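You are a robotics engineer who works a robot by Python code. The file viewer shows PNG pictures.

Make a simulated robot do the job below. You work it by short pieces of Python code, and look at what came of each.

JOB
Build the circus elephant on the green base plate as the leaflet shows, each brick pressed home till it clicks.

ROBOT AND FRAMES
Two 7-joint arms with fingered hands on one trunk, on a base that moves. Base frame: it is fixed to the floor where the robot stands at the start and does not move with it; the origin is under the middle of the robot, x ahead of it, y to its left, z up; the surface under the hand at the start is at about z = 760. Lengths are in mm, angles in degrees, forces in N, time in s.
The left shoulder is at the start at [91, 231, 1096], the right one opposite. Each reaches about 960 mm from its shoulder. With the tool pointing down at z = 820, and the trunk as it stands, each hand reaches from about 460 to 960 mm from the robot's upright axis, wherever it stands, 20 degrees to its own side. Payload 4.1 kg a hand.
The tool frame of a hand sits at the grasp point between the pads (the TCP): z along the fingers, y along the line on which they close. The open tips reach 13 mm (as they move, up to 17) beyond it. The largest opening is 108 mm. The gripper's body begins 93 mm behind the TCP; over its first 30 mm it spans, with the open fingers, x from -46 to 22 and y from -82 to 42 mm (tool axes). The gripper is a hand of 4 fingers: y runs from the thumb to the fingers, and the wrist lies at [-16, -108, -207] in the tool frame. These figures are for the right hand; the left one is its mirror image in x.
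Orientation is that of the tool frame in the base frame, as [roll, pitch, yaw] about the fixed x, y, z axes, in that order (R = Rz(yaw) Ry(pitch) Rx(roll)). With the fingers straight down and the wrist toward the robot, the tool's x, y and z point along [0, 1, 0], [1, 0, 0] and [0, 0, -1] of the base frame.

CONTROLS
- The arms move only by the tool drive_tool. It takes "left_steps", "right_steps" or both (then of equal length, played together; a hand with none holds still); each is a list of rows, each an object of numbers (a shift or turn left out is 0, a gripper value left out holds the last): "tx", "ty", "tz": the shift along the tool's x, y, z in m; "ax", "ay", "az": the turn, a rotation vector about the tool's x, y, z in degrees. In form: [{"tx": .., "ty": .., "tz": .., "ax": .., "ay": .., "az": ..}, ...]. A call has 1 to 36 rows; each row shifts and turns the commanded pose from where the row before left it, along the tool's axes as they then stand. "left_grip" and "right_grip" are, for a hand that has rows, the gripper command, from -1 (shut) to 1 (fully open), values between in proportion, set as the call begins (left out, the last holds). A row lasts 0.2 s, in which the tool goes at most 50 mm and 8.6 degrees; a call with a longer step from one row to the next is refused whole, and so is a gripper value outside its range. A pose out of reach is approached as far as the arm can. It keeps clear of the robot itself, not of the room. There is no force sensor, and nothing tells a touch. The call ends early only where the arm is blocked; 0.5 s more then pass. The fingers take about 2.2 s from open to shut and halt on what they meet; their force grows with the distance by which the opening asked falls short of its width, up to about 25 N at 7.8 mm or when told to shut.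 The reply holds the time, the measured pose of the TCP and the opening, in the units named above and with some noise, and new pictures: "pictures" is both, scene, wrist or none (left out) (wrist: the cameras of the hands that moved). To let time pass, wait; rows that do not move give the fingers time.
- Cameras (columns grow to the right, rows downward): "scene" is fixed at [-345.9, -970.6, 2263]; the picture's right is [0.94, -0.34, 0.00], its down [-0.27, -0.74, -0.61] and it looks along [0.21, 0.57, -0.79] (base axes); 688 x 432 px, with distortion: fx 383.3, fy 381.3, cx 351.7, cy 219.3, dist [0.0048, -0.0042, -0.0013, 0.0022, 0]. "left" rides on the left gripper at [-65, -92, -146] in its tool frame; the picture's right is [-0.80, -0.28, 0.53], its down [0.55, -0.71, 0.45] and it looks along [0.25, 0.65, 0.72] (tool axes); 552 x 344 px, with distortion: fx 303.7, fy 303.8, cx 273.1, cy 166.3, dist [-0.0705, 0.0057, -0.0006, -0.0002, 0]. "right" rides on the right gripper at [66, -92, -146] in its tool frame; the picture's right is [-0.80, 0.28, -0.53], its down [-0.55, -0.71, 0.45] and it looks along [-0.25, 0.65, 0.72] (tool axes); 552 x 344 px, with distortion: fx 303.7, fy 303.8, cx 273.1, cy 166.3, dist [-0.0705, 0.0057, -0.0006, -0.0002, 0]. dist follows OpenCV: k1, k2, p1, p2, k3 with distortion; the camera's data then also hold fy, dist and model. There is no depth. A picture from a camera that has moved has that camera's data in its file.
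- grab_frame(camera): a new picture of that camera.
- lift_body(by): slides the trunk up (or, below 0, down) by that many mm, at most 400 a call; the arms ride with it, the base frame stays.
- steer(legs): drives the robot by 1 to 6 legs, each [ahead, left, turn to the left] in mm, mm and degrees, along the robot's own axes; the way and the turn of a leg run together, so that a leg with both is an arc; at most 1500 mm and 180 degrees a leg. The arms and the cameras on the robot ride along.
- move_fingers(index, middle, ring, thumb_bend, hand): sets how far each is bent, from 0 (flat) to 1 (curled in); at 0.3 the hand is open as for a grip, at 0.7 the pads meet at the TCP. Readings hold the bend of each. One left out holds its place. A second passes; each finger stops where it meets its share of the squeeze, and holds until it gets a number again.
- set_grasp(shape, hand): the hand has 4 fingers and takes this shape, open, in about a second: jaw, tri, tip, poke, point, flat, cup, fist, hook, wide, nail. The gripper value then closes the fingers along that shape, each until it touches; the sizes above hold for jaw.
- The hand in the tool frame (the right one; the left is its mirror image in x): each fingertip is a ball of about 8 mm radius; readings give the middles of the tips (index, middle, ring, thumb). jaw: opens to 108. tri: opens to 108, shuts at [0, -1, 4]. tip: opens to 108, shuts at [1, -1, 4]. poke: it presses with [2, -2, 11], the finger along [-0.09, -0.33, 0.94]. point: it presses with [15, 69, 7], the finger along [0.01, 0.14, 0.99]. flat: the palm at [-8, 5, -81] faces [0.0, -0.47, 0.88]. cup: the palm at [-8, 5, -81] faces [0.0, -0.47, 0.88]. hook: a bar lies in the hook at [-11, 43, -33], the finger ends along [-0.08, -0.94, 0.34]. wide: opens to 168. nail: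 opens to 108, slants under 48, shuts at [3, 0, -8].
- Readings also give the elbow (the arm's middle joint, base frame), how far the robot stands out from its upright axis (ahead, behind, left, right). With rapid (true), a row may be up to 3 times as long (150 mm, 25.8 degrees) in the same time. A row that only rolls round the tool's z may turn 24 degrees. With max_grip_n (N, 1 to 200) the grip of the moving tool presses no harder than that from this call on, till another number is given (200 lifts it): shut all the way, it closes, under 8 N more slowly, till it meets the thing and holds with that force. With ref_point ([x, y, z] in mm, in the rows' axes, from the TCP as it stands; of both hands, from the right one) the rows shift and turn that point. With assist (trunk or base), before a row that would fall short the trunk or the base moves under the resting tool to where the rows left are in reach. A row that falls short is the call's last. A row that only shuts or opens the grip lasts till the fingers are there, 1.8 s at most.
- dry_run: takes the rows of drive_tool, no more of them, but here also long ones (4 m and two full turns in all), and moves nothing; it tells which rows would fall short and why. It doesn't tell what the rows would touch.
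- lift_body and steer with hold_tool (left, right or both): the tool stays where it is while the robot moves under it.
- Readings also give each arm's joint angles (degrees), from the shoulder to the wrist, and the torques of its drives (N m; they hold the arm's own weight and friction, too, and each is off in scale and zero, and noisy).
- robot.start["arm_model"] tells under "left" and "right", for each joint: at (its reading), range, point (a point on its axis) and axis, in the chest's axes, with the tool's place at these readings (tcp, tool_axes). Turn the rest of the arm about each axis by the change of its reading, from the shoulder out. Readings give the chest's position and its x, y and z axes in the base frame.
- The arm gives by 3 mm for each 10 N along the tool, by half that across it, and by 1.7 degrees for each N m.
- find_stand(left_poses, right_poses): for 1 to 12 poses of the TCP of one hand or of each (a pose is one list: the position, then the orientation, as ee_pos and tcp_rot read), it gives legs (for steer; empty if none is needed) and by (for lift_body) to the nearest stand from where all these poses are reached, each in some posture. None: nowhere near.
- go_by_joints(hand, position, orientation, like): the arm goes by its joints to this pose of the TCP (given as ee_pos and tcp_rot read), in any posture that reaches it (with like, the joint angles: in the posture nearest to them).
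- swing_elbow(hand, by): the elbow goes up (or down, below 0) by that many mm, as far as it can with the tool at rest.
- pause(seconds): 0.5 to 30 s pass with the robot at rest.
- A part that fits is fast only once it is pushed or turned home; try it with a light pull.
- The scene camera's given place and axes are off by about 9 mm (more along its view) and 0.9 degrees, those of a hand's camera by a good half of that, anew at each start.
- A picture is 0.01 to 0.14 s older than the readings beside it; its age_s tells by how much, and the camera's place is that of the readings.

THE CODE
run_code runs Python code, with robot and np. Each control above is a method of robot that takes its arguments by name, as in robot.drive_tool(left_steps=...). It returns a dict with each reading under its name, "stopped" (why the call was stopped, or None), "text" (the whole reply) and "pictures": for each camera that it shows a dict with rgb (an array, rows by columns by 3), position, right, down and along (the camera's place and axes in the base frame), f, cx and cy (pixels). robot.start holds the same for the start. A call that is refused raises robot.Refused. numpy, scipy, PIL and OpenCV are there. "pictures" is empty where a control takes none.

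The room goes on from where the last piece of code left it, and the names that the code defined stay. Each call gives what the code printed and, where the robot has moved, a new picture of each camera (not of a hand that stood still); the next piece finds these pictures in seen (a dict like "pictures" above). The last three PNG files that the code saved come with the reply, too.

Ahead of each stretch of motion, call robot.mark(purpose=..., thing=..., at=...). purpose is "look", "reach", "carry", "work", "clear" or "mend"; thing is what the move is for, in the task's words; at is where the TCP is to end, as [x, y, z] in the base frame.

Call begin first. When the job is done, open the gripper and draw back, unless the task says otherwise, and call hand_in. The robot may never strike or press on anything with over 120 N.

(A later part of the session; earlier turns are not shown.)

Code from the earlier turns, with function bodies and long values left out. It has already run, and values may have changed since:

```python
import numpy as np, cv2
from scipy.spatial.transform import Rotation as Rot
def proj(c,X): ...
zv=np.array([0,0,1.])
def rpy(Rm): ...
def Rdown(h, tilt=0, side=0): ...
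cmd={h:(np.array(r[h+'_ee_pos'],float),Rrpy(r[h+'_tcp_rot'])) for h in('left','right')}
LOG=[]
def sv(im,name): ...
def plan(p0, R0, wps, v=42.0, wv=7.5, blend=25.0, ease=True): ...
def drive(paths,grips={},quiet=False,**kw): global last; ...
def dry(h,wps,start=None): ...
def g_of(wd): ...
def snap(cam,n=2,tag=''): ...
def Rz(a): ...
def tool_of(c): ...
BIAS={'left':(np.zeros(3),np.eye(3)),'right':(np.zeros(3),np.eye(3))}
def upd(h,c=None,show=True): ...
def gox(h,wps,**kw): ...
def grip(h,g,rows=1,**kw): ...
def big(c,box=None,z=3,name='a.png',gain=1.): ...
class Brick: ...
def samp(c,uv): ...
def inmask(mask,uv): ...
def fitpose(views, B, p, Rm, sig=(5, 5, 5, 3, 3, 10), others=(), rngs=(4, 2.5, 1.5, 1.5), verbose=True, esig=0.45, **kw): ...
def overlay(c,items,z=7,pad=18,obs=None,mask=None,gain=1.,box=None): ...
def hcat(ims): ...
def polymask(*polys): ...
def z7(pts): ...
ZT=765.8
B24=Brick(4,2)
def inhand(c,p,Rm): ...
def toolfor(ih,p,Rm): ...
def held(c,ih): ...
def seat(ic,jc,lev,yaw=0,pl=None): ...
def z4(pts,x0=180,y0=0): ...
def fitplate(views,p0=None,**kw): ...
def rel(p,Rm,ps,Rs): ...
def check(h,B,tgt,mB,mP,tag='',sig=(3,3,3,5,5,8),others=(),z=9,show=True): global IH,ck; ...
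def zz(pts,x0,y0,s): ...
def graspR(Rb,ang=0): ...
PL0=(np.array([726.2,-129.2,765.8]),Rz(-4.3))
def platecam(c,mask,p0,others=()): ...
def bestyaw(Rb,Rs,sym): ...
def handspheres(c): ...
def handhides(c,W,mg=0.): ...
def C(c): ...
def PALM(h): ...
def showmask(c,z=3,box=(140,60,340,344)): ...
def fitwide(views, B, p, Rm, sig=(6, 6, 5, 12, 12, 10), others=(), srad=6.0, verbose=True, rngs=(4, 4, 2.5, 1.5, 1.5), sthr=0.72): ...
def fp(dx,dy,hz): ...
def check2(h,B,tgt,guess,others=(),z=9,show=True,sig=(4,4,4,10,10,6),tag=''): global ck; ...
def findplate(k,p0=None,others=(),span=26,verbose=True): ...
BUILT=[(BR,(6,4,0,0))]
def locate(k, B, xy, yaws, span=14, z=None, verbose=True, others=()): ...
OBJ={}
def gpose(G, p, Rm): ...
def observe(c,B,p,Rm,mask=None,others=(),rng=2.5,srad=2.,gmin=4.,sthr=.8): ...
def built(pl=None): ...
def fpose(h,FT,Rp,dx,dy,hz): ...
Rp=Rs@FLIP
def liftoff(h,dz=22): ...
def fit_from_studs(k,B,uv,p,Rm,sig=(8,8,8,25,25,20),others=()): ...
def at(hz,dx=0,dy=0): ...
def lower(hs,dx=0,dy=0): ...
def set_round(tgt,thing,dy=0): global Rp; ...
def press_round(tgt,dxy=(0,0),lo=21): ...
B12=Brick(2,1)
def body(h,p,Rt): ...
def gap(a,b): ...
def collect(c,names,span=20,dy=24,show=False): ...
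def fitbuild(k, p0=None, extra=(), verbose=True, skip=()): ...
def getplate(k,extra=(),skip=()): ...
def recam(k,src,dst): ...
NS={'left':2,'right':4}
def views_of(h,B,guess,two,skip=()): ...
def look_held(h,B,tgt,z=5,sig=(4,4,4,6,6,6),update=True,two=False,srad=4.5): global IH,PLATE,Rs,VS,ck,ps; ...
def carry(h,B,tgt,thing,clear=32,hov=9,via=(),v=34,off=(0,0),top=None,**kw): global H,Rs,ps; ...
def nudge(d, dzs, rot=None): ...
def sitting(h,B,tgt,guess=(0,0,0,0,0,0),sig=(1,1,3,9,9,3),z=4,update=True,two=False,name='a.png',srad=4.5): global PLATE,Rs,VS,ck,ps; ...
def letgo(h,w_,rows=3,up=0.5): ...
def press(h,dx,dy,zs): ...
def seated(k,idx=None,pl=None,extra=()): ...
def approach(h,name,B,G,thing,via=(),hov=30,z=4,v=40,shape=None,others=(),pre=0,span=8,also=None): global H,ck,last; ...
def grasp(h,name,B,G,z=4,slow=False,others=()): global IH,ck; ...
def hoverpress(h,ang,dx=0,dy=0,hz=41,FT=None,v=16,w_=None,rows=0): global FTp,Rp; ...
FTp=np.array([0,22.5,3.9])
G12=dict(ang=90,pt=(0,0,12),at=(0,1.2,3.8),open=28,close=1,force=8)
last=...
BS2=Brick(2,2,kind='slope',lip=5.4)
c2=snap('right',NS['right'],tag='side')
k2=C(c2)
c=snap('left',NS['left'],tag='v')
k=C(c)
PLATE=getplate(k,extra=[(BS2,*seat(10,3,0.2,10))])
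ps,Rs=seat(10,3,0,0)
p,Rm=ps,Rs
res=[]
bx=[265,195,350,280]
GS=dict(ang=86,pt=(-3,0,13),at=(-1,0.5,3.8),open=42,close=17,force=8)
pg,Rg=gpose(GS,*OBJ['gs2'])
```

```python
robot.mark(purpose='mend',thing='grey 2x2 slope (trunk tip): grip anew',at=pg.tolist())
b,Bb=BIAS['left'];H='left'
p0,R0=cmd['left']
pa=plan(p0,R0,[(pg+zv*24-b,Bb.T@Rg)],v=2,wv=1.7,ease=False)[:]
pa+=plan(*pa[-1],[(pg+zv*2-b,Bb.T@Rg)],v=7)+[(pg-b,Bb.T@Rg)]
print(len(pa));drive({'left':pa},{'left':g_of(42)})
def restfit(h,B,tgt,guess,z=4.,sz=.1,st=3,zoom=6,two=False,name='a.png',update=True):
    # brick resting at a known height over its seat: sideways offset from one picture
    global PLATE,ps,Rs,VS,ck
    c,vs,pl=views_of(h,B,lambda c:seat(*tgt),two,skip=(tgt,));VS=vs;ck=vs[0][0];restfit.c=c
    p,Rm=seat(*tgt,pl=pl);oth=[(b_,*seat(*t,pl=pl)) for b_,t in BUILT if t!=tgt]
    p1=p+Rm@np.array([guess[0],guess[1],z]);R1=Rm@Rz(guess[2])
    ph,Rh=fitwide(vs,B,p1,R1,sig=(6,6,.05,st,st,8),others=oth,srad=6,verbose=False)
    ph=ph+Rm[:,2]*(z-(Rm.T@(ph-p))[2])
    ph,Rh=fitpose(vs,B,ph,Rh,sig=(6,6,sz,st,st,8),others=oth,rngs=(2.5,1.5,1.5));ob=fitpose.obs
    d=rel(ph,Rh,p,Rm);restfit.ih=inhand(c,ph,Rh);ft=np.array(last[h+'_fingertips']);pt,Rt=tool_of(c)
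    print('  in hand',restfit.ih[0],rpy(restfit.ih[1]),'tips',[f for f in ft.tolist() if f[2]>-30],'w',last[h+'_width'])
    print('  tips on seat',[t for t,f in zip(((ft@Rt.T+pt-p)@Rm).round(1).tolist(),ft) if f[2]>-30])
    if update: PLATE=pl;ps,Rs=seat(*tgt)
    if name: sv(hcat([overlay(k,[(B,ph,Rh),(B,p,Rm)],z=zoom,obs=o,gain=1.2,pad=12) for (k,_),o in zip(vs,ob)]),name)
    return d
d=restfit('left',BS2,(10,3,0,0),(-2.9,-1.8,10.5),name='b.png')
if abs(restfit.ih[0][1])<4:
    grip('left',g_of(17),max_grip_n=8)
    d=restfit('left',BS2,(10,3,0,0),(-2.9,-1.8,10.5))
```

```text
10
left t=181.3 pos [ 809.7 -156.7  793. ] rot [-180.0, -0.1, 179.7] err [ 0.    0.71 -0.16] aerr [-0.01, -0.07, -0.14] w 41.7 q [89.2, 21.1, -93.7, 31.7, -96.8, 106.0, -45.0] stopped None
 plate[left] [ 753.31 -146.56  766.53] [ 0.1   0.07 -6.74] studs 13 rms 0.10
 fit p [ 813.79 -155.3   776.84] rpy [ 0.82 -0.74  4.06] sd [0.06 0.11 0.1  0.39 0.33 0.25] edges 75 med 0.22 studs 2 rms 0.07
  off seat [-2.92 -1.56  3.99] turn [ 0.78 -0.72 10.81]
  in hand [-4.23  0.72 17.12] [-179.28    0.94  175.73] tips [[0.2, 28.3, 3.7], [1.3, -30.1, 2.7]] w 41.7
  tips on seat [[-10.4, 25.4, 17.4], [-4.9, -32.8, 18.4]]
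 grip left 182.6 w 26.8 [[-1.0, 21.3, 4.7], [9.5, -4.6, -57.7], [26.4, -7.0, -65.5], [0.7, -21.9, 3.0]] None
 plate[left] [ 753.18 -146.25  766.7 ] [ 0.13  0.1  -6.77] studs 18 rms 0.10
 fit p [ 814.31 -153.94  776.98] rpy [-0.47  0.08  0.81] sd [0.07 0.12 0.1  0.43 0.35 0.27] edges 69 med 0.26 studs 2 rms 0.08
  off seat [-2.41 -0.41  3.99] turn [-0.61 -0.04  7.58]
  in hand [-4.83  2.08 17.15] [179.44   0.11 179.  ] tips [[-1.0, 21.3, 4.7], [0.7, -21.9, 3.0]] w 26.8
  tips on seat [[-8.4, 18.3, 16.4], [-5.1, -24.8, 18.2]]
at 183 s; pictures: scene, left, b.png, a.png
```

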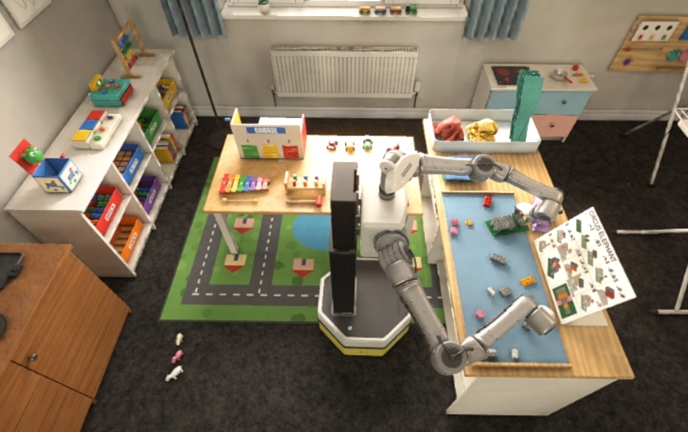

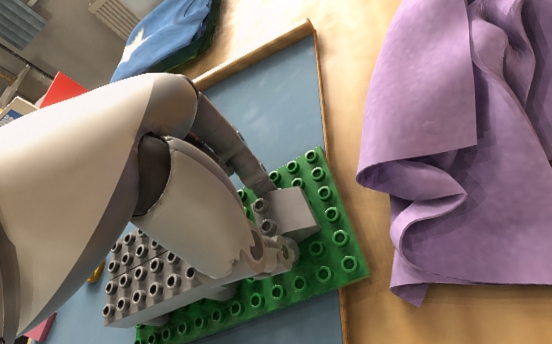

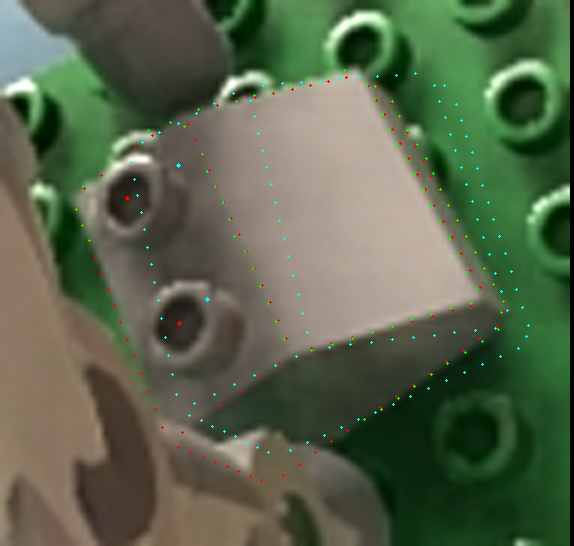

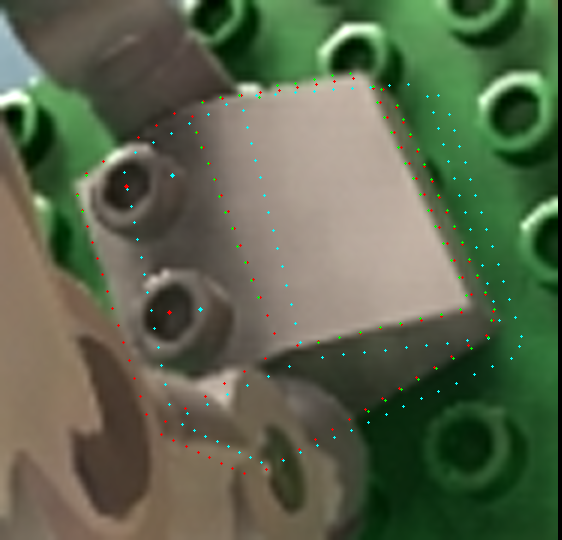

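```python
IH=restfit.ih
robot.mark(purpose='mend',thing='grey 2x2 slope (trunk tip): set on its studs',at=toolfor(IH,ps,Rs)[0].tolist())
def shiftpose(p0,R0,d,rot=None,f=1.):
    sh=-Rs@np.array([d[0],d[1],0.])*f;Rn=R0
    if rot is not None:
        Rr=Rs@Rot.from_rotvec(-np.radians(rot)*f).as_matrix()@Rs.T;Rn=Rr@R0;q=R0@IH[0];sh=sh+q-Rr@q
    return p0+sh,Rn
def reseat(d,rot,rows):
    # rows: (share of the correction, height against the present command)
    p0,R0=cmd[H];pa=[]
    for f,z in rows:
        p,Rm=shiftpose(p0,R0,d,rot,f);pa.append((p+zv*z,Rm))
    return drive({H:pa})
reseat(d[0],(0,0,d[1][2]),[(0,2),(.4,2.5),(.8,2.5),(1,2),(1,1),(1,0),(1,-1.2)])
d=restfit('left',BS2,(10,3,0,0),(0,0,0),z=3.3)
```

```text
left t=184.6 pos [ 811.4 -156.   792.2] rot [179.7, 0.2, 172.1] err [-0.52  0.63  0.24] aerr [0.25, -0.42, -0.16] w 28.6 q [89.8, 23.6, -94.7, 38.2, -98.4, 103.0, -47.7] stopped None
 plate[left] [ 753.19 -147.26  767.4 ] [ 0.05  0.07 -6.97] studs 17 rms 0.08
 fit p [ 816.59 -154.15  777.03] rpy [ 0.09  0.38 -6.35] sd [0.07 0.14 0.1  0.46 0.39 0.31] edges 61 med 0.22 studs 1 rms 0.06
  off seat [-0.25  0.86  3.3 ] turn [0.04 0.31 0.62]
  in hand [-4.4   2.28 16.94] [179.86  -0.39 178.41] tips [[0.1, 21.2, 3.7], [0.7, -21.9, 3.0]] w 28.6
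  tips on seat [[-4.4, 19.8, 16.6], [-5.8, -23.3, 17.2]]
at 185 s; pictures: scene, left, a.png
```

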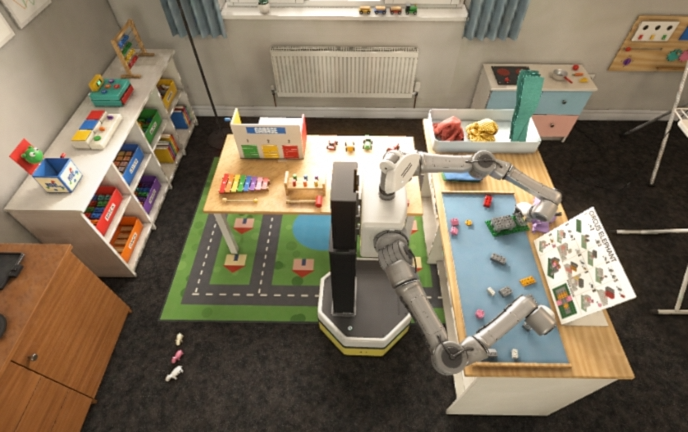

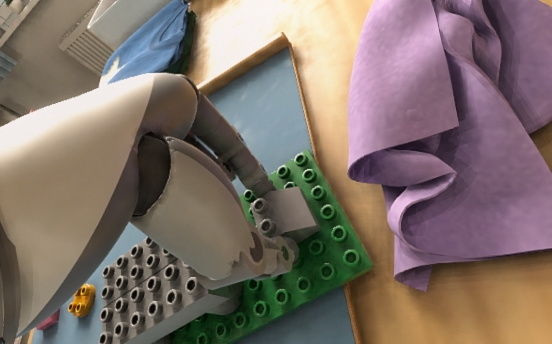

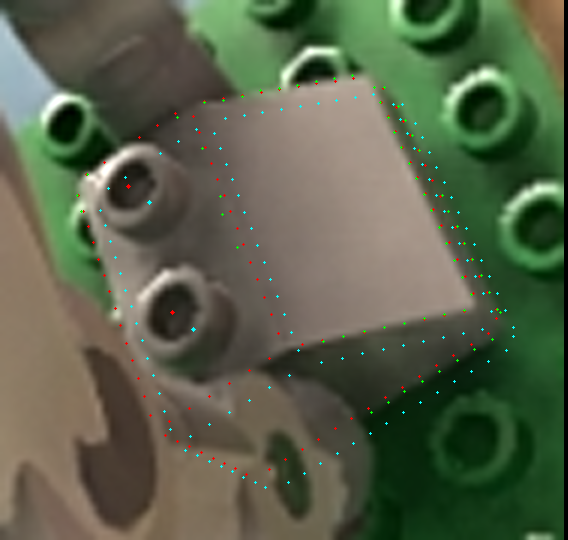

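```python
IH=restfit.ih
reseat((-0.15,0.7),(0,0,0.5),[(1,0.2),(1,-1.0)])
d=restfit('left',BS2,(10,3,0,0),(0,0,0),z=3.1)
```

```text
left t=185.5 pos [ 811.5 -155.9  792. ] rot [-179.8, -0.1, 171.6] err [-0.47  1.41  1.04] aerr [-0.21, -0.05, -0.16] w 28.2 q [89.7, 23.8, -94.5, 38.5, -98.4, 102.6, -48.1] stopped None
 plate[left] [ 754.18 -146.34  765.76] [ 0.11  0.22 -6.84] studs 16 rms 0.09
 fit p [ 817.55 -153.35  775.  ] rpy [ 0.2   0.57 -6.69] sd [0.07 0.12 0.1  0.44 0.4  0.28] edges 61 med 0.32 studs 2 rms 0.11
  off seat [-0.29  0.61  3.08] turn [0.1  0.35 0.15]
  in hand [-4.42  2.45 16.58] [-179.66   -0.37  178.4 ] tips [[0.1, 21.2, 3.7], [0.7, -21.9, 3.0]] w 28.2
  tips on seat [[-4.3, 19.5, 15.9], [-6.0, -23.6, 16.8]]
at 186 s; pictures: scene, a.png
```

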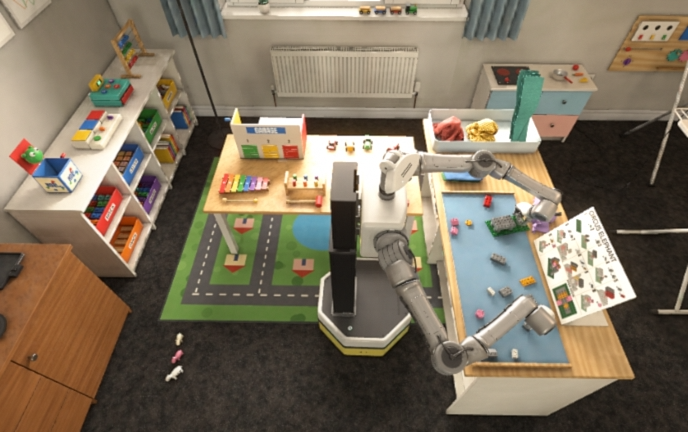

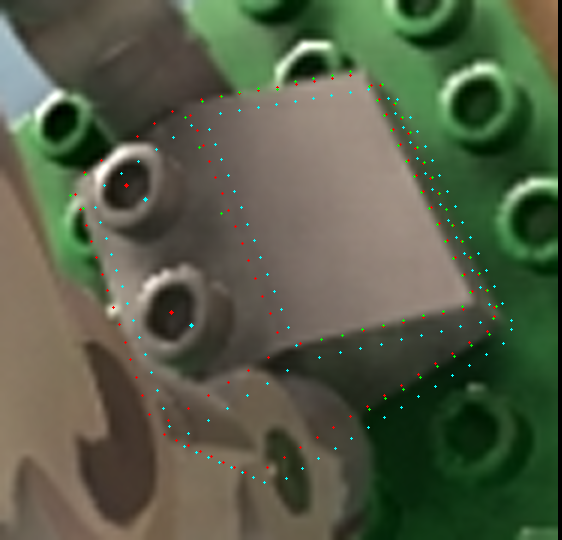

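```python
letgo('left',40,rows=3,up=1.0)
d=restfit('left',BS2,(10,3,0,0),(0,0,0),z=3.2,name='b.png');upd('left',restfit.c)
if np.abs(d[0][:2]).max()<1.0 and abs(d[1][2])<2.5:
    robot.mark(purpose='work',thing='grey 2x2 slope (trunk tip): press home',at=(ps+Rs@np.array([-5,0,35])).tolist())
    hoverpress('left',90,dx=-5.5,dy=1.5,hz=40,FT=(-1,-0.5,4),w_=3,rows=5)
    d=restfit('left',BS2,(10,3,0,0),(0,0,0),z=3.2);upd('left',restfit.c)
```

```text
plate[left] [ 752.56 -147.05  766.57] [ 0.01  0.21 -6.88] studs 16 rms 0.11
 fit p [ 815.87 -154.42  775.92] rpy [-0.33  0.1  -6.37] sd [0.07 0.12 0.1  0.42 0.42 0.31] edges 70 med 0.24 studs 1 rms 0.04
  off seat [-0.3   0.27  3.19] turn [-0.34 -0.11  0.51]
  in hand [-4.1   3.07 17.07] [179.84   0.08 178.01] tips [[-0.3, 27.9, 4.6], [2.2, -28.4, 2.5]] w 39.4
  tips on seat [[-3.5, 25.2, 15.6], [-7.4, -31.0, 17.9]]
 true left [ 811.42 -156.82  793.01] [-179.83   -0.18  171.64] bias [-0.55  0.49  1.06] [-0.17  0.02 -0.12]
left t=189.6 pos [ 808.8 -151.5  817.1] rot [179.9, -0.3, 173.5] err [-1.81  0.97  1.4 ] aerr [-0.07, 0.09, 0.25] w 5.7 q [91.4, 25.4, -94.1, 40.1, -97.3, 105.2, -47.0] stopped None
 plate[left] [ 753.61 -146.06  766.92] [ 0.01  0.26 -6.76] studs 26 rms 0.12
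 fit p [ 816.67 -153.44  776.24] rpy [-0.3   1.48 -5.62] sd [0.07 0.09 0.1  0.54 0.59 0.37] edges 82 med 0.25 studs 1 rms 0.07
  off seat [-0.55  0.09  3.21] turn [-0.32  1.22  1.14]
  in hand [-7.   -2.64 40.96] [179.57  -1.09 179.13] tips [[-0.7, 8.3, 4.7], [0.5, -12.9, 3.2]] w 5.7
  tips on seat [[-6.8, 10.9, 39.5], [-7.9, -10.3, 41.0]]
 true left [ 810.27 -150.15  817.25] [179.87  -0.39 173.5 ] bias [-0.34  2.32  1.55] [-0.02  0.18  0.26]
at 190 s; pictures: scene, left, b.png, a.png
```

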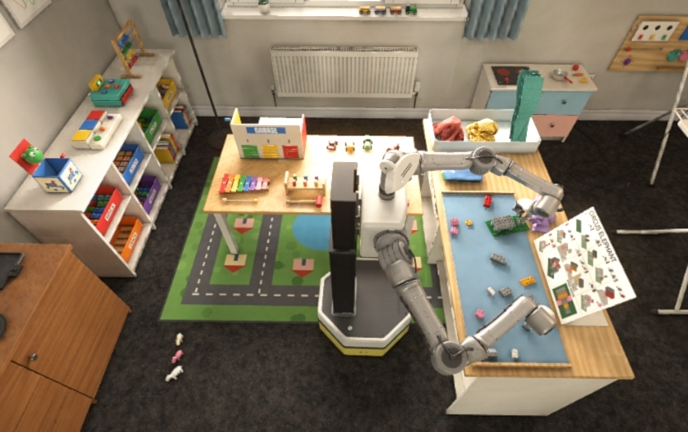

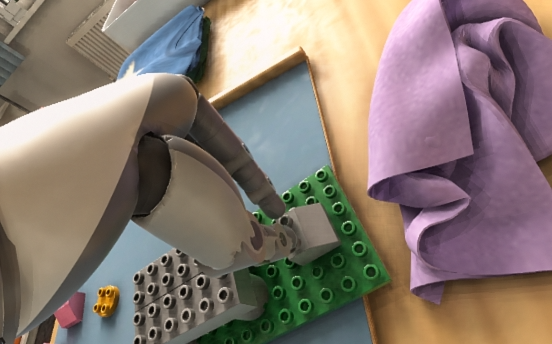

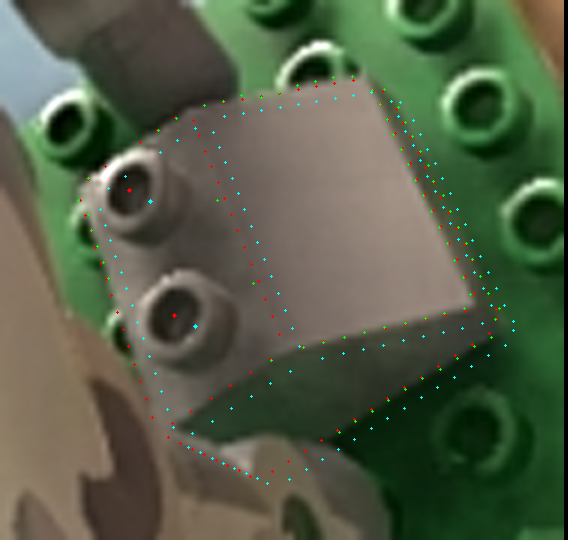

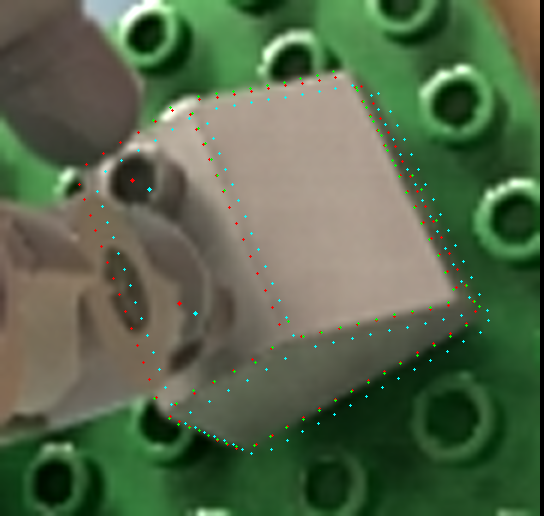

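```python
press('left',-6.5,1.6,[37,34.5,32,29.5,28])
d=sitting('left',BS2,(10,3,0,0),guess=(0,0,1.5,0,0,0),z=6,update=False,sig=(.2,.2,3,6,6,1))
```

```text
left t=191.1 pos [ 810.  -153.8  809.3] rot [179.9, -0.2, 172.8] err [-0.47 -0.83  5.79] aerr [0.07, 0.15, -0.07] w 3.1 q [90.8, 24.8, -94.5, 39.4, -97.8, 104.4, -47.5] stopped None
 plate[left] [ 751.99 -147.02  766.31] [ 0.16  0.29 -6.85] studs 25 rms 0.08
 fit p [ 816.02 -154.78  774.75] rpy [ 2.59 -7.12 -6.97] sd [0.09 0.16 0.32 0.52 0.95 0.34] edges 86 med 0.19 studs 0 rms 0.00
  off seat [ 0.46 -0.05  2.36] turn [ 2.43 -7.41  0.06]
  tips on seat [[-5.7, 9.3, 32.5], [-6.2, -3.1, 33.5]] give [-0.99 -0.16  4.02] tq [15.35, 1.94, 5.92, -2.04]
at 191 s; pictures: scene, left, a.png
```

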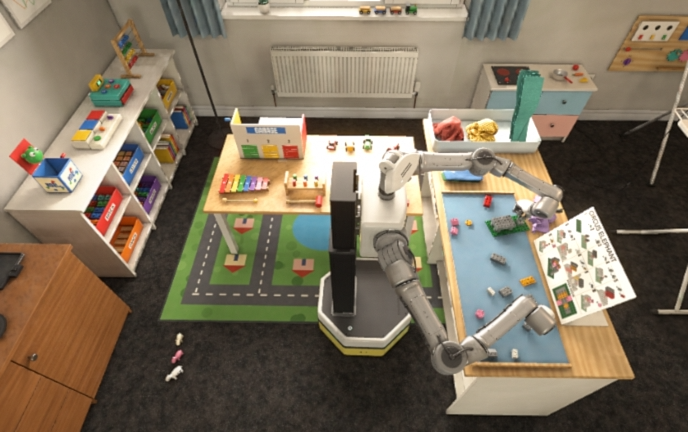

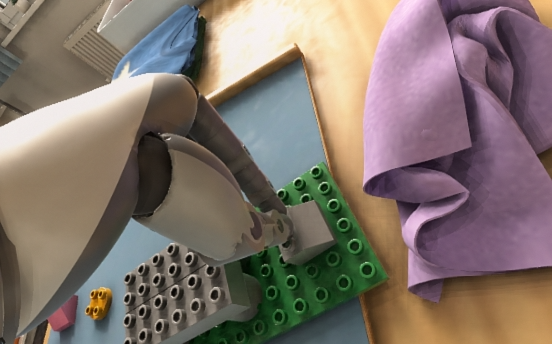

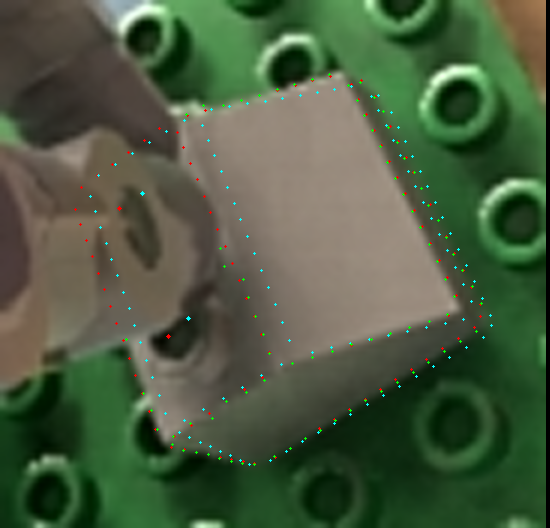

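```python
drive({'left':[fpose('left',FTp,Rp,x,1.3,z) for x,z in[(-6,26),(-5.2,24),(-4.6,22),(-4.6,22)]]})
d=sitting('left',BS2,(10,3,0,0),guess=(0,0,1,0,-2,0),z=6,update=False,sig=(.2,.2,3,6,6,1))
```

```text
left t=192.4 pos [ 812.2 -152.6  806.9] rot [179.6, 0.0, 172.9] err [-0.1   0.89  9.4 ] aerr [0.34, -0.08, 0.03] w 0.6 q [90.6, 24.2, -94.6, 38.0, -98.0, 104.1, -48.0] stopped None
 plate[left] [ 752.66 -146.9   767.8 ] [ 0.17  0.09 -6.89] studs 24 rms 0.08
 fit p [ 816.58 -154.76  775.03] rpy [-0.08 -4.66 -6.76] sd [0.09 0.16 0.34 0.54 0.95 0.33] edges 85 med 0.12 studs 0 rms 0.00
  off seat [ 0.39 -0.11  0.93] turn [-0.24 -4.75  0.13]
  tips on seat [[-3.1, 10.5, 28.9], [-3.2, -1.8, 31.8]] give [-0.3   0.14  8.93] tq [12.19, -0.57, 5.66, 0.04]
at 192 s; pictures: scene, a.png
```

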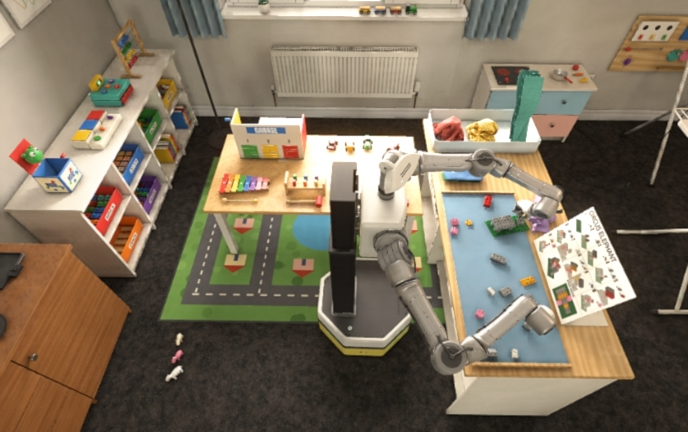

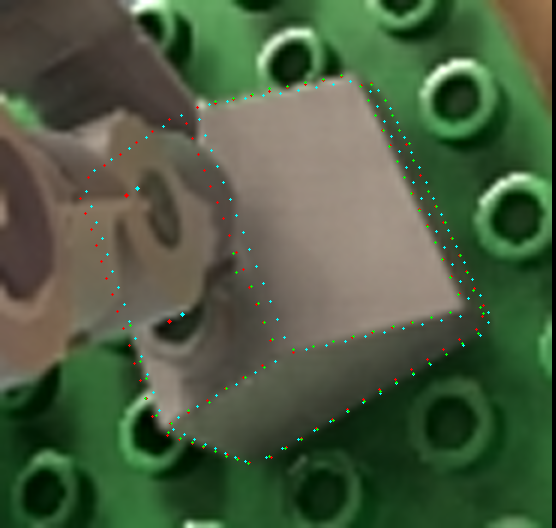

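```python
drive({'left':[fpose('left',FTp,Rp,x,1.3,z) for x,z in[(-4.0,20),(-3.5,18.5),(-3.5,18.5)]]})
d=sitting('left',BS2,(10,3,0,0),guess=(0,0,.3,0,-1,0),z=6,update=False,sig=(.2,.2,3,6,6,1))
```

```text
left t=193.5 pos [ 814.3 -150.5  804.9] rot [179.6, 0.3, 173.1] err [ 0.93  3.12 10.9 ] aerr [0.3, -0.38, 0.23] w 0.0 q [90.4, 23.9, -94.7, 37.3, -98.2, 104.0, -48.2] stopped None
 plate[left] [ 751.83 -146.41  766.62] [-0.03  0.18 -6.89] studs 24 rms 0.09
 fit p [ 815.56 -154.08  773.08] rpy [-0.07 -2.12 -6.54] sd [0.09 0.16 0.34 0.54 0.84 0.32] edges 78 med 0.13 studs 0 rms 0.00
  off seat [0.17 0.02 0.26] turn [-0.03 -2.3   0.35]
  tips on seat [[-0.9, 10.0, 29.2], [-2.1, -0.7, 31.1]] give [-0.89  1.87 10.39] tq [10.53, -1.41, 5.24, -0.35]
at 193 s; pictures: scene, a.png
```

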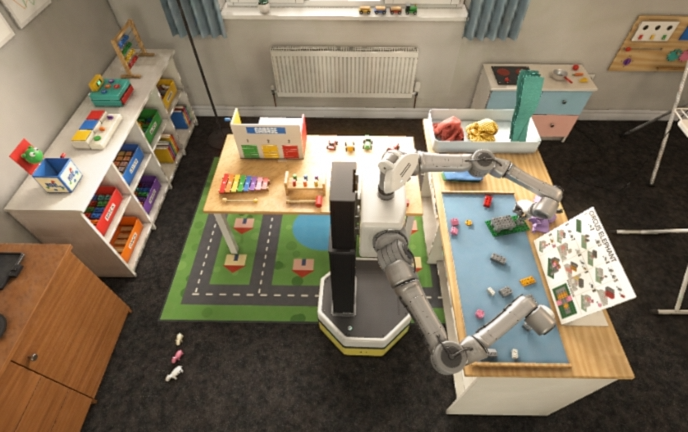

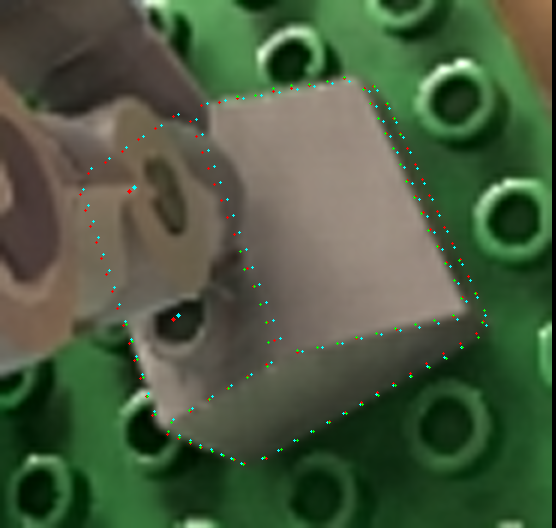

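```python
drive({'left':[fpose('left',FTp,Rp,x,1.0,z) for x,z in[(-3.5,16.5),(-3.5,15),(-3.5,15)]]})
d=sitting('left',BS2,(10,3,0,0),guess=(0,0,0,0,-0.5,0),z=6,update=False,sig=(.2,.2,3,6,6,1))
```

```text
left t=194.3 pos [ 814.8 -150.1  804.5] rot [179.6, 0.4, 173.0] err [ 1.48  3.81 14.  ] aerr [0.29, -0.48, 0.13] w 0.0 q [90.3, 23.9, -94.7, 37.2, -98.3, 103.8, -48.2] stopped None
 plate[left] [ 752.76 -147.21  766.94] [ 0.1   0.19 -6.94] studs 23 rms 0.08
 fit p [ 816.29 -154.89  773.58] rpy [ 0.69  0.   -5.94] sd [0.09 0.16 0.33 0.46 0.49 0.31] edges 79 med 0.21 studs 1 rms 0.06
  off seat [-0.03  0.06  0.45] turn [ 0.59 -0.18  1.  ]
  tips on seat [[-0.3, 10.4, 29.1], [-1.1, -0.2, 30.6]] give [ 0.73  1.57 14.15] tq [6.56, -2.87, 4.71, 0.25]
at 194 s; pictures: scene, a.png
```

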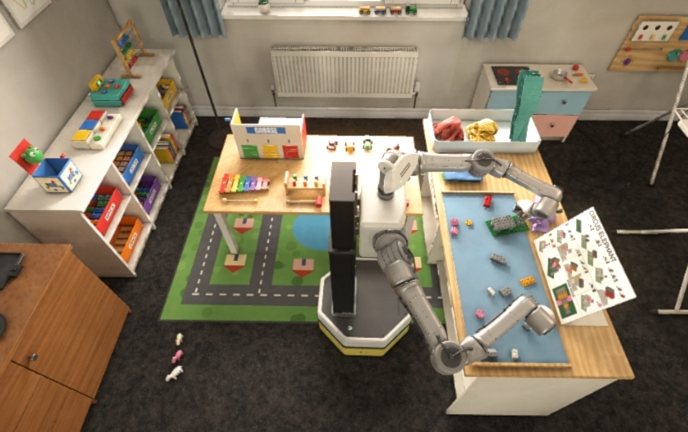

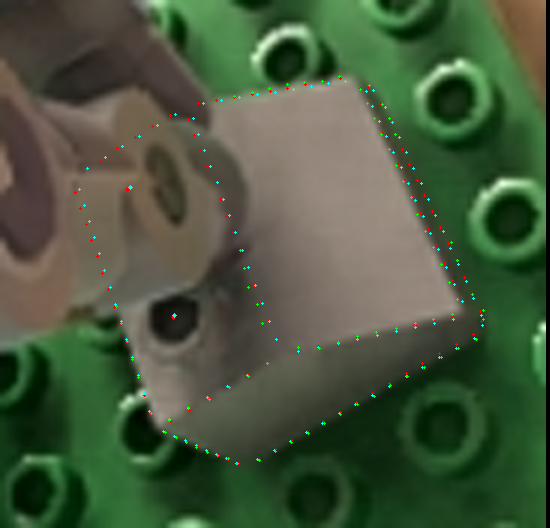

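```python
robot.mark(purpose='clear',thing='grey 2x2 slope (trunk tip)',at=(ps+zv*75).tolist())
drive({'left':[fpose('left',FTp,Rp,x,y,z) for x,y,z in[(-3.2,1.5,19),(-3,2,23),(-3,2.5,27),(-3,2.5,31),(-3,2.5,36),(-3,2.5,46)]]},quiet=True)
drive({'left':[fpose('left',FTp,Rp,x,y,z) for x,y,z in[(-4,6,58),(-6,14,70),(-9,24,78),(-10,28,80)]]},{'left':g_of(44)})
BUILT.append((BS2,(10,3,0,0)))
c=snap('left',NS['left'],tag='chk');k=C(c);upd('left',c);PLATE=getplate(k);seated(k,[-1],PLATE)
p,Rm=seat(10,3,0,0);ph,Rh=fitpose([(k,None)],BS2,p,Rm,sig=(.03,.03,3,4,4,.1),others=built()[:-1]);rel(ph,Rh,p,Rm)
sv(overlay(k,[(BS2,p,Rm)],z=9,gain=1.2),'a.png');print(PLATE[0]-PL0[0])
```

```text
left t=197.3 pos [ 808.7 -125.1  854.4] rot [-179.9, -0.2, 172.8] err [-1.63  1.28 -1.13] aerr [-0.13, 0.18, -0.07] w 42.2 q [93.9, 31.9, -93.8, 48.3, -96.4, 107.1, -46.0] stopped None
 true left [ 810.12 -125.17  854.78] [-180.     -0.17  173.  ] bias [-0.21  1.21 -0.75] [-0.04  0.14  0.14]
 plate[left] [ 753.81 -147.86  765.66] [-0.07  0.28 -6.96] studs 28 rms 0.09
   brick (10, 3, 0, 0) dz 0.36 +- 0.18 tilt [0.52 0.6 ] studs 2 edges 108
 fit p [ 817.24 -155.52  772.12] rpy [ 0.48  0.92 -6.92] sd [0.03 0.03 0.18 0.34 0.36 0.09] edges 108 med 0.17 studs 2 rms 0.08
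  off seat [-0.14  0.07  0.37] turn [0.55 0.64 0.04]
[ 27.61 -18.66  -0.14]
at 197 s; pictures: scene, left, a.png
```

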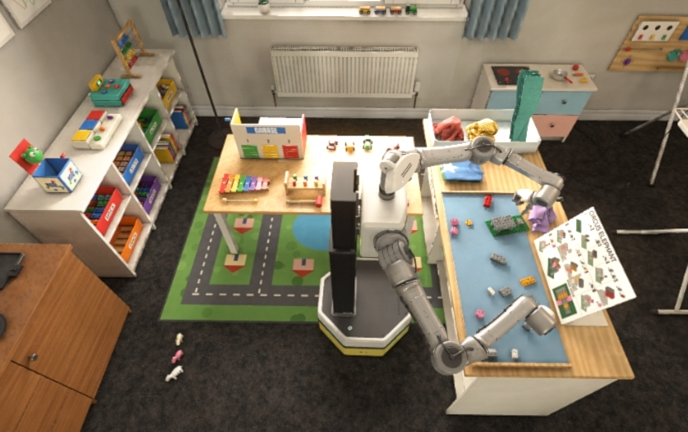

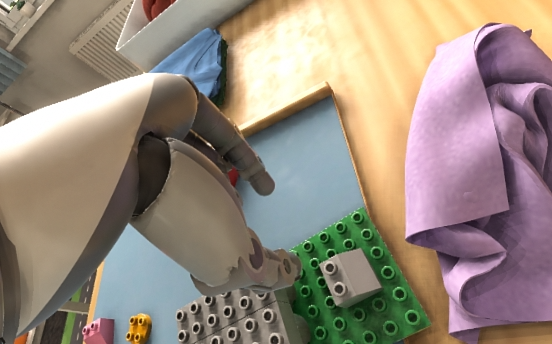

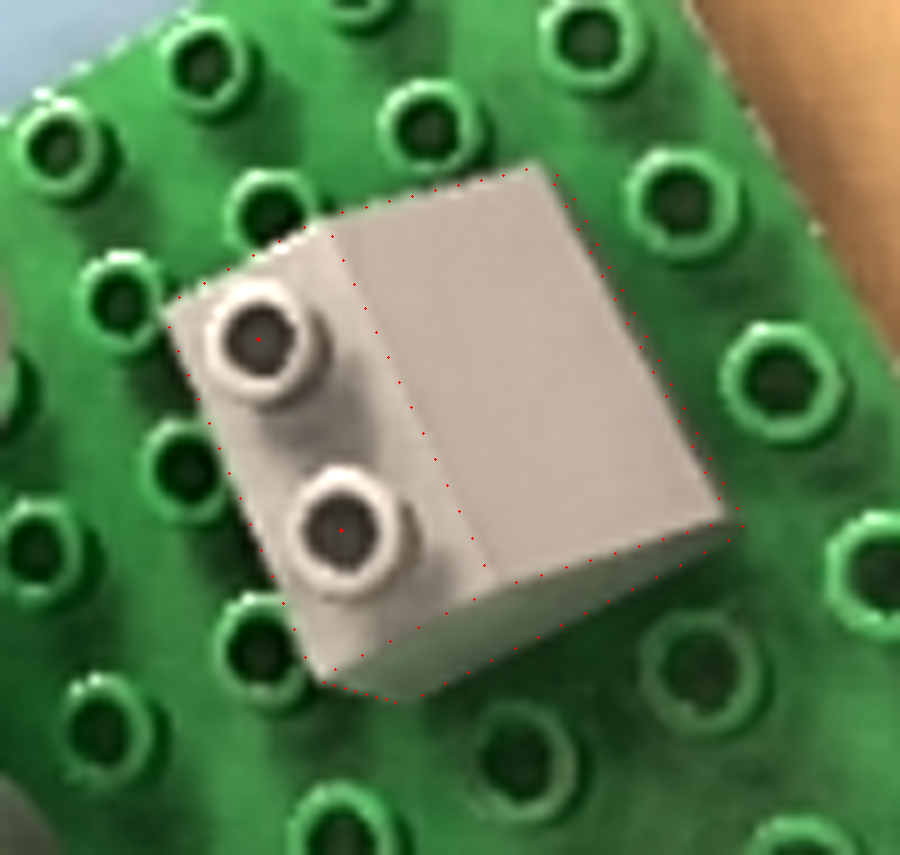

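```python
OBJ['red']=(np.array([742.2,13.3,ZT]),Rz(48))
GRED=dict(ang=-90,pt=(0,0,12.5),at=(0,1.6,3.8),open=46,close=16,force=9)
pg,Rg=gpose(GRED,*OBJ['red']);print(pg,rpy(Rg))
via=[(np.array([765,-25,862.]),Rdown(-12))]
dry('left',via+[(pg+zv*45,Rg),(pg,Rg)])
```

```text
[741.01  14.37 782.1 ] [180.   0.  48.]
7 every row is in reach
at 197 s; pictures: scene
```

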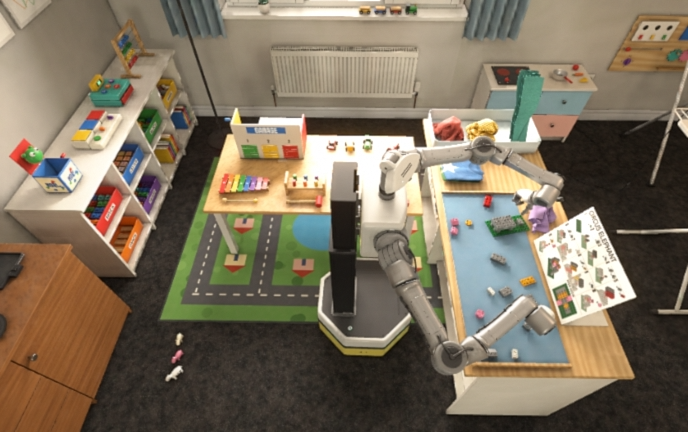

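```python
approach('left','red',B24,GRED,'red 2x4 brick',via=via,hov=45,shape='tri',span=10)
kl=ck;PLATE=getplate(kl);sv(big(kl,None,3,None),'c.png')
H='right';robot.mark(purpose='reach',thing='grey 1x2 brick (trunk)',at=gpose(G12,*OBJ['g12a'])[0].tolist())
grasp('right','g12a',B12,G12)
print(last['right_fingertips'])
```

```text
left t=202.1 pos [740.8  14.3 825.7] rot [-180.0, -0.2, 47.9] err [-0.42  1.14 -2.15] aerr [0.11, 0.0, 0.04] w 42.5 q [85.8, 82.1, -99.1, 103.3, -95.5, 31.6, -156.3] stopped None
 coarse 0.56 741.7 13.3 48.00000000000001
 fit p [741.69  13.34 766.  ] rpy [-0.25  0.13 47.93] sd [0.14 0.04 0.21 0.15 0.14 0.1 ] edges 147 med 0.20 studs 8 rms 0.09
  moved from guess [-0.51  0.04  0.2 ] -0.1
 plate[left] [ 753.57 -149.05  766.69] [-0.12 -0.07 -7.07] studs 52 rms 0.11
right t=204.5 pos [ 533.4 -625.8  780.9] rot [179.9, -0.3, 112.9] err [-0.77  0.44 -1.53] aerr [0.09, -0.07, -0.09] w 27.6 q [34.9, 68.9, -33.0, 105.5, 81.1, -58.8, -8.6] stopped None
 grip right 206.0 w 9.9 [[10.3, 10.5, 5.6], [-8.8, 12.9, 4.1], [-26.4, -8.3, -63.4], [-0.1, -15.9, 3.0]] None
 fit p [ 533.54 -626.06  765.72] rpy [ -2.96   0.34 -61.84] sd [0.75 0.14 1.   0.54 0.8  0.68] edges 36 med 0.13 studs 1 rms 0.05
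  in hand [-2.11  0.17 16.36] [177.11  -0.1  174.78] brick moved [-1.04 -0.08 -0.02] [-1.01  2.78  4.81]
[[10.3, 10.5, 5.6], [-8.8, 12.9, 4.1], [-26.4, -8.3, -63.4], [-0.1, -15.9, 3.0]]
at 206 s; pictures: scene, right, left, a.png, c.png, b.png
```

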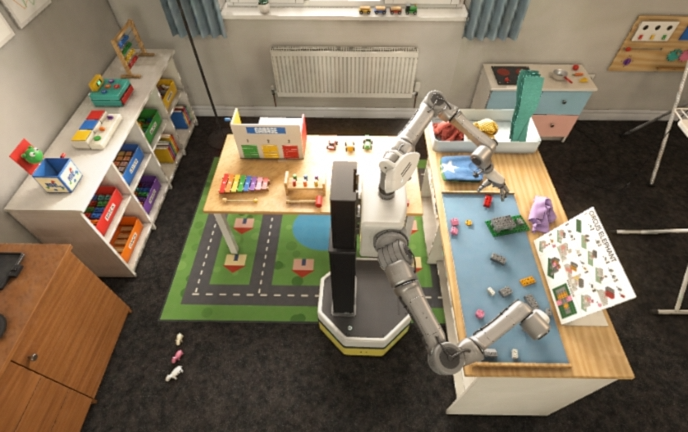

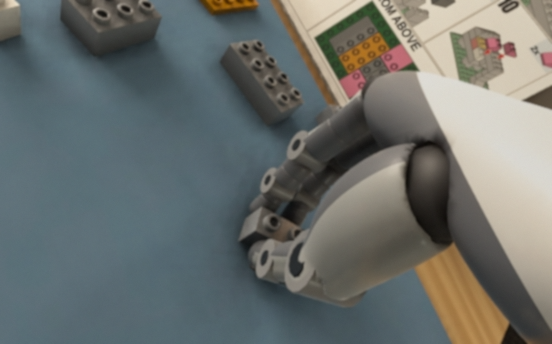

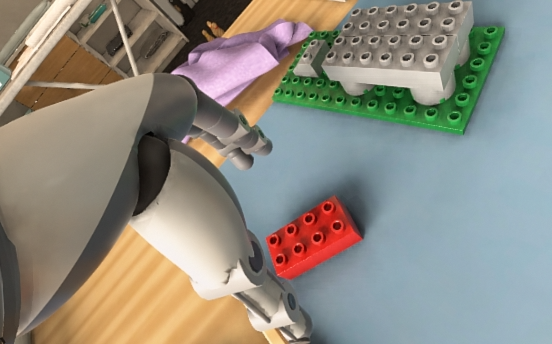

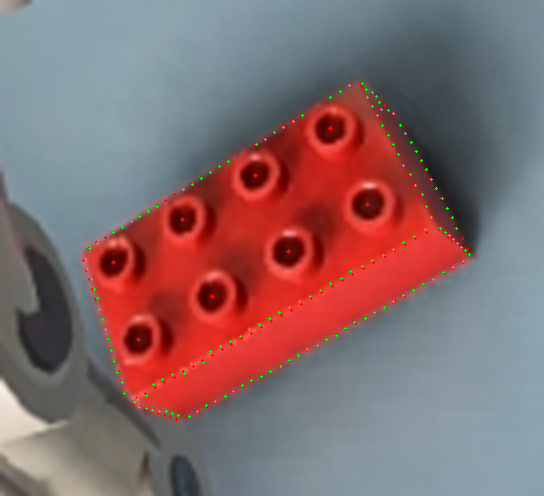

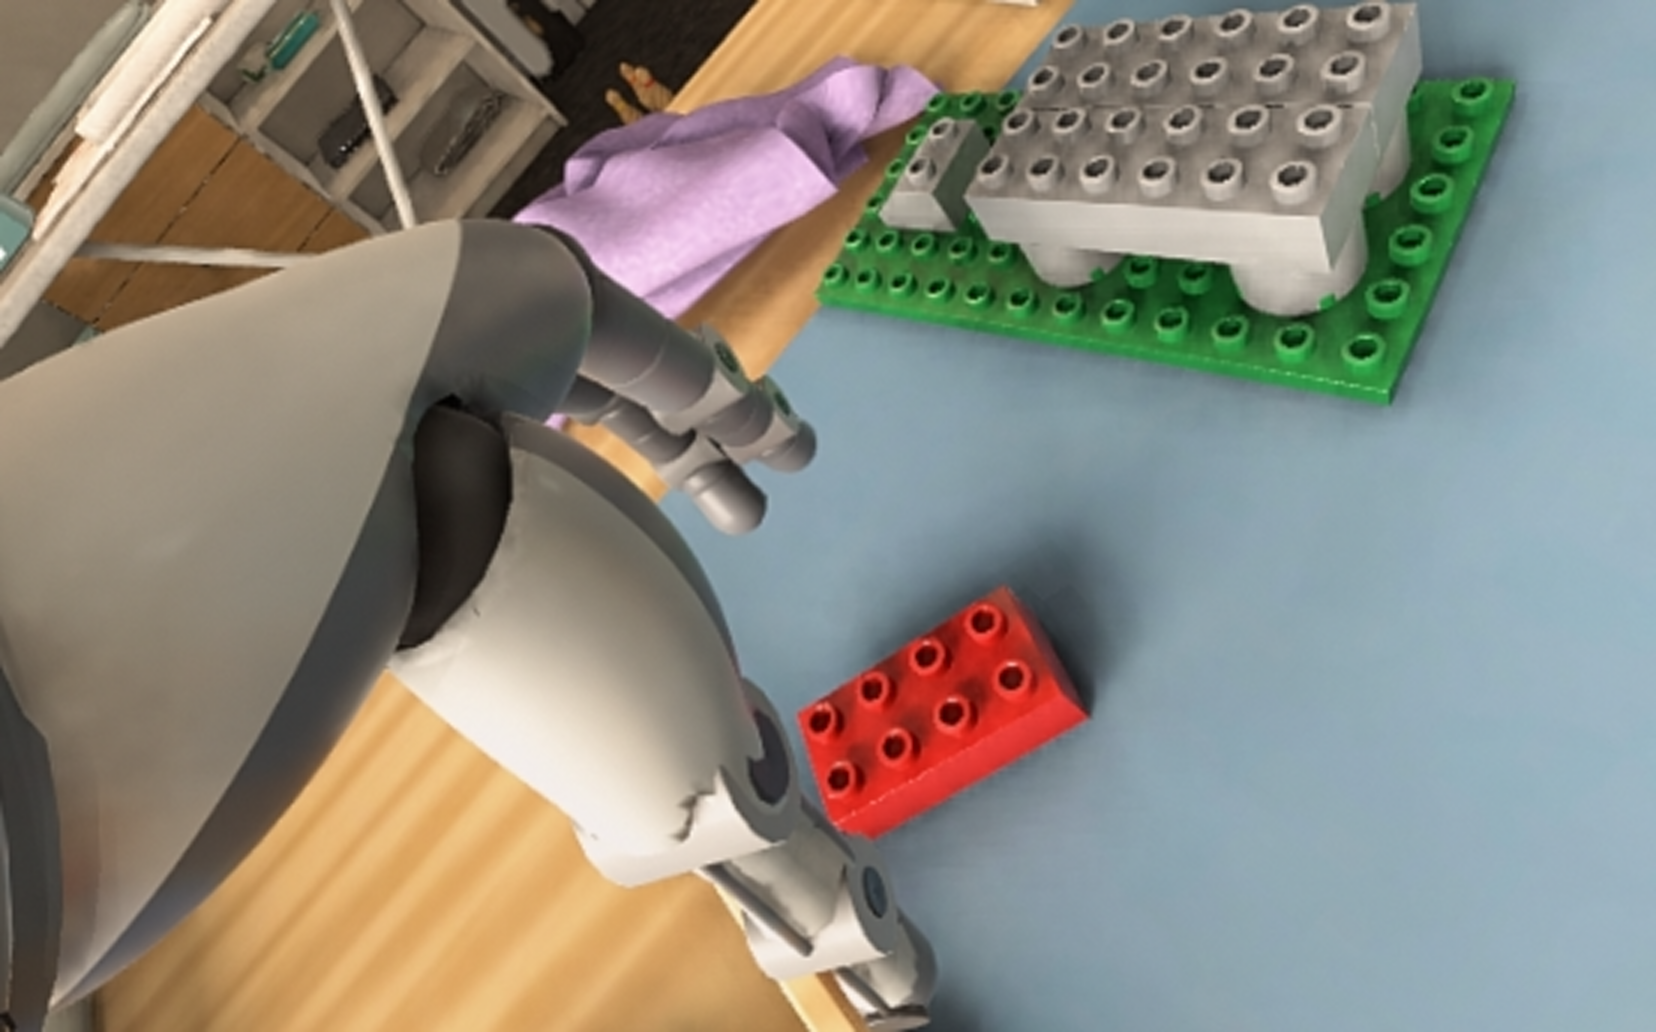

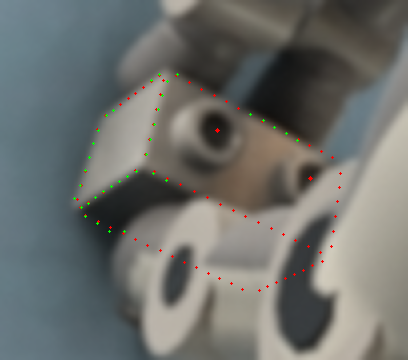

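```python
T12=(9.5,3,1,-90)
pt,Rt=toolfor(IH,*seat(*T12));print(pt,rpy(Rt));dry('right',[(cmd['right'][0]+zv*40,cmd['right'][1]),(pt+zv*40,Rt),(pt,Rt)])
d=carry('right',B12,T12,'grey 1x2 brick (trunk)',clear=35,hov=10,top=28,two=True,z=7)
print(last['right_fingertips'])
```

```text
[ 808.58 -153.62  808.68] [177.04  -0.05  77.71]
7 every row is in reach
right t=211.3 pos [ 808.1 -151.6  816.9] rot [177.1, 0.0, 77.9] err [-1.59  2.91 -2.4 ] aerr [-0.07, 0.16, 0.14] w 9.7 q [71.5, 3.1, -59.8, 69.7, 27.4, -80.4, 65.5] stopped None
 plate[right] [ 753.93 -149.11  767.3 ] [ 0.07  0.06 -6.47] studs 18 rms 0.17
 plate[left] [ 753.56 -149.04  766.73] [-0.24 -0.13 -7.05] studs 46 rms 0.11
 fit p [ 807.24 -153.84  802.38] rpy [  1.11  -1.18 -97.35] sd [0.31 0.25 0.37 0.52 0.76 0.54] edges 79 med 0.07 studs 0 rms 0.00
  in hand [-1.8  -0.62 15.02] [178.15   0.83 175.2 ] w 9.7 give [-1.11  1.6  -1.27]
  off seat [-1.34 -2.53  9.54] turn [ 1.17 -1.26 -0.87]
[[10.3, 10.5, 5.6], [-8.8, 12.9, 4.1], [-26.8, -4.5, -70.5], [0.1, -14.3, 2.3]]
at 211 s; pictures: scene, right, a.png
```

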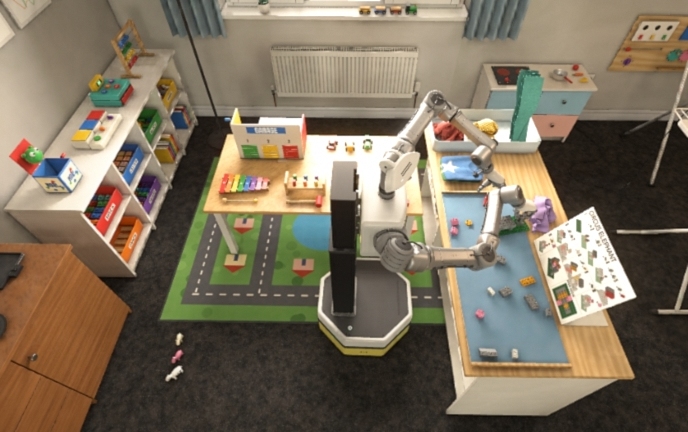

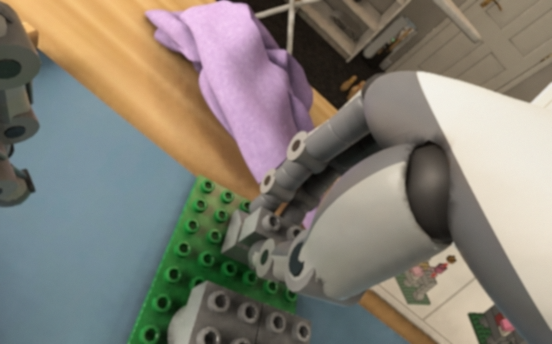

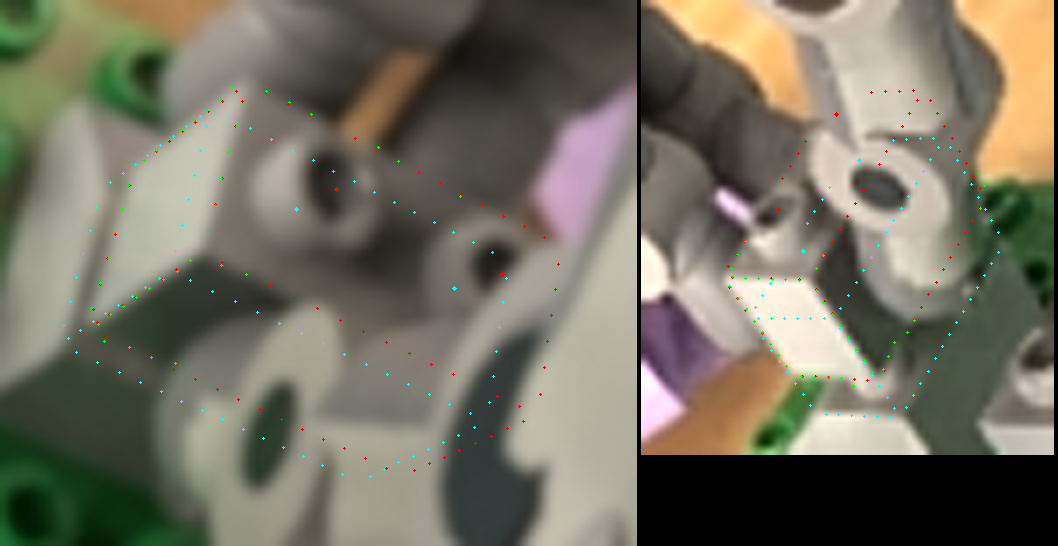

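```python
kr,kl=VS[0][0],VS[1][0]
ph,Rh=held(LOG[-2],IH)
for thr in(.6,.5):
    p2,R2=fitwide(VS,B12,ph,Rh,sig=(4,4,4,6,6,6),others=built(),srad=4,sthr=thr,verbose=False)
    p2,R2=fitpose(VS,B12,p2,R2,sig=(4,4,4,6,6,6),others=built(),rngs=(3,2,1.5,1.5),sthr=thr);rel(p2,R2,ps,Rs)
sv(hcat([big(kr,[230,195,315,270],10,None,1.3),big(kl,[285,5,345,80],10,None,1.0)]),'a.png')
sv(hcat([overlay(kr,[(B12,p2,R2)],z=10,box=[230,195,315,270],gain=1.3,obs=fitpose.obs[0]),overlay(kl,[(B12,p2,R2),(BS2,*seat(10,3,0,0))],z=10,box=[285,5,345,80],obs=fitpose.obs[1])]),'b.png')
```

```text
 fit p [ 807.24 -153.82  802.39] rpy [  1.2   -1.17 -97.31] sd [0.31 0.25 0.37 0.52 0.76 0.54] edges 79 med 0.07 studs 0 rms 0.00
  off seat [-1.36 -2.53  9.55] turn [ 1.26 -1.25 -0.83]
 fit p [ 807.24 -153.82  802.39] rpy [  1.2   -1.17 -97.31] sd [0.31 0.25 0.37 0.52 0.76 0.54] edges 79 med 0.07 studs 0 rms 0.00
  off seat [-1.36 -2.53  9.55] turn [ 1.26 -1.25 -0.83]
at 211 s; pictures: a.png, b.png
```

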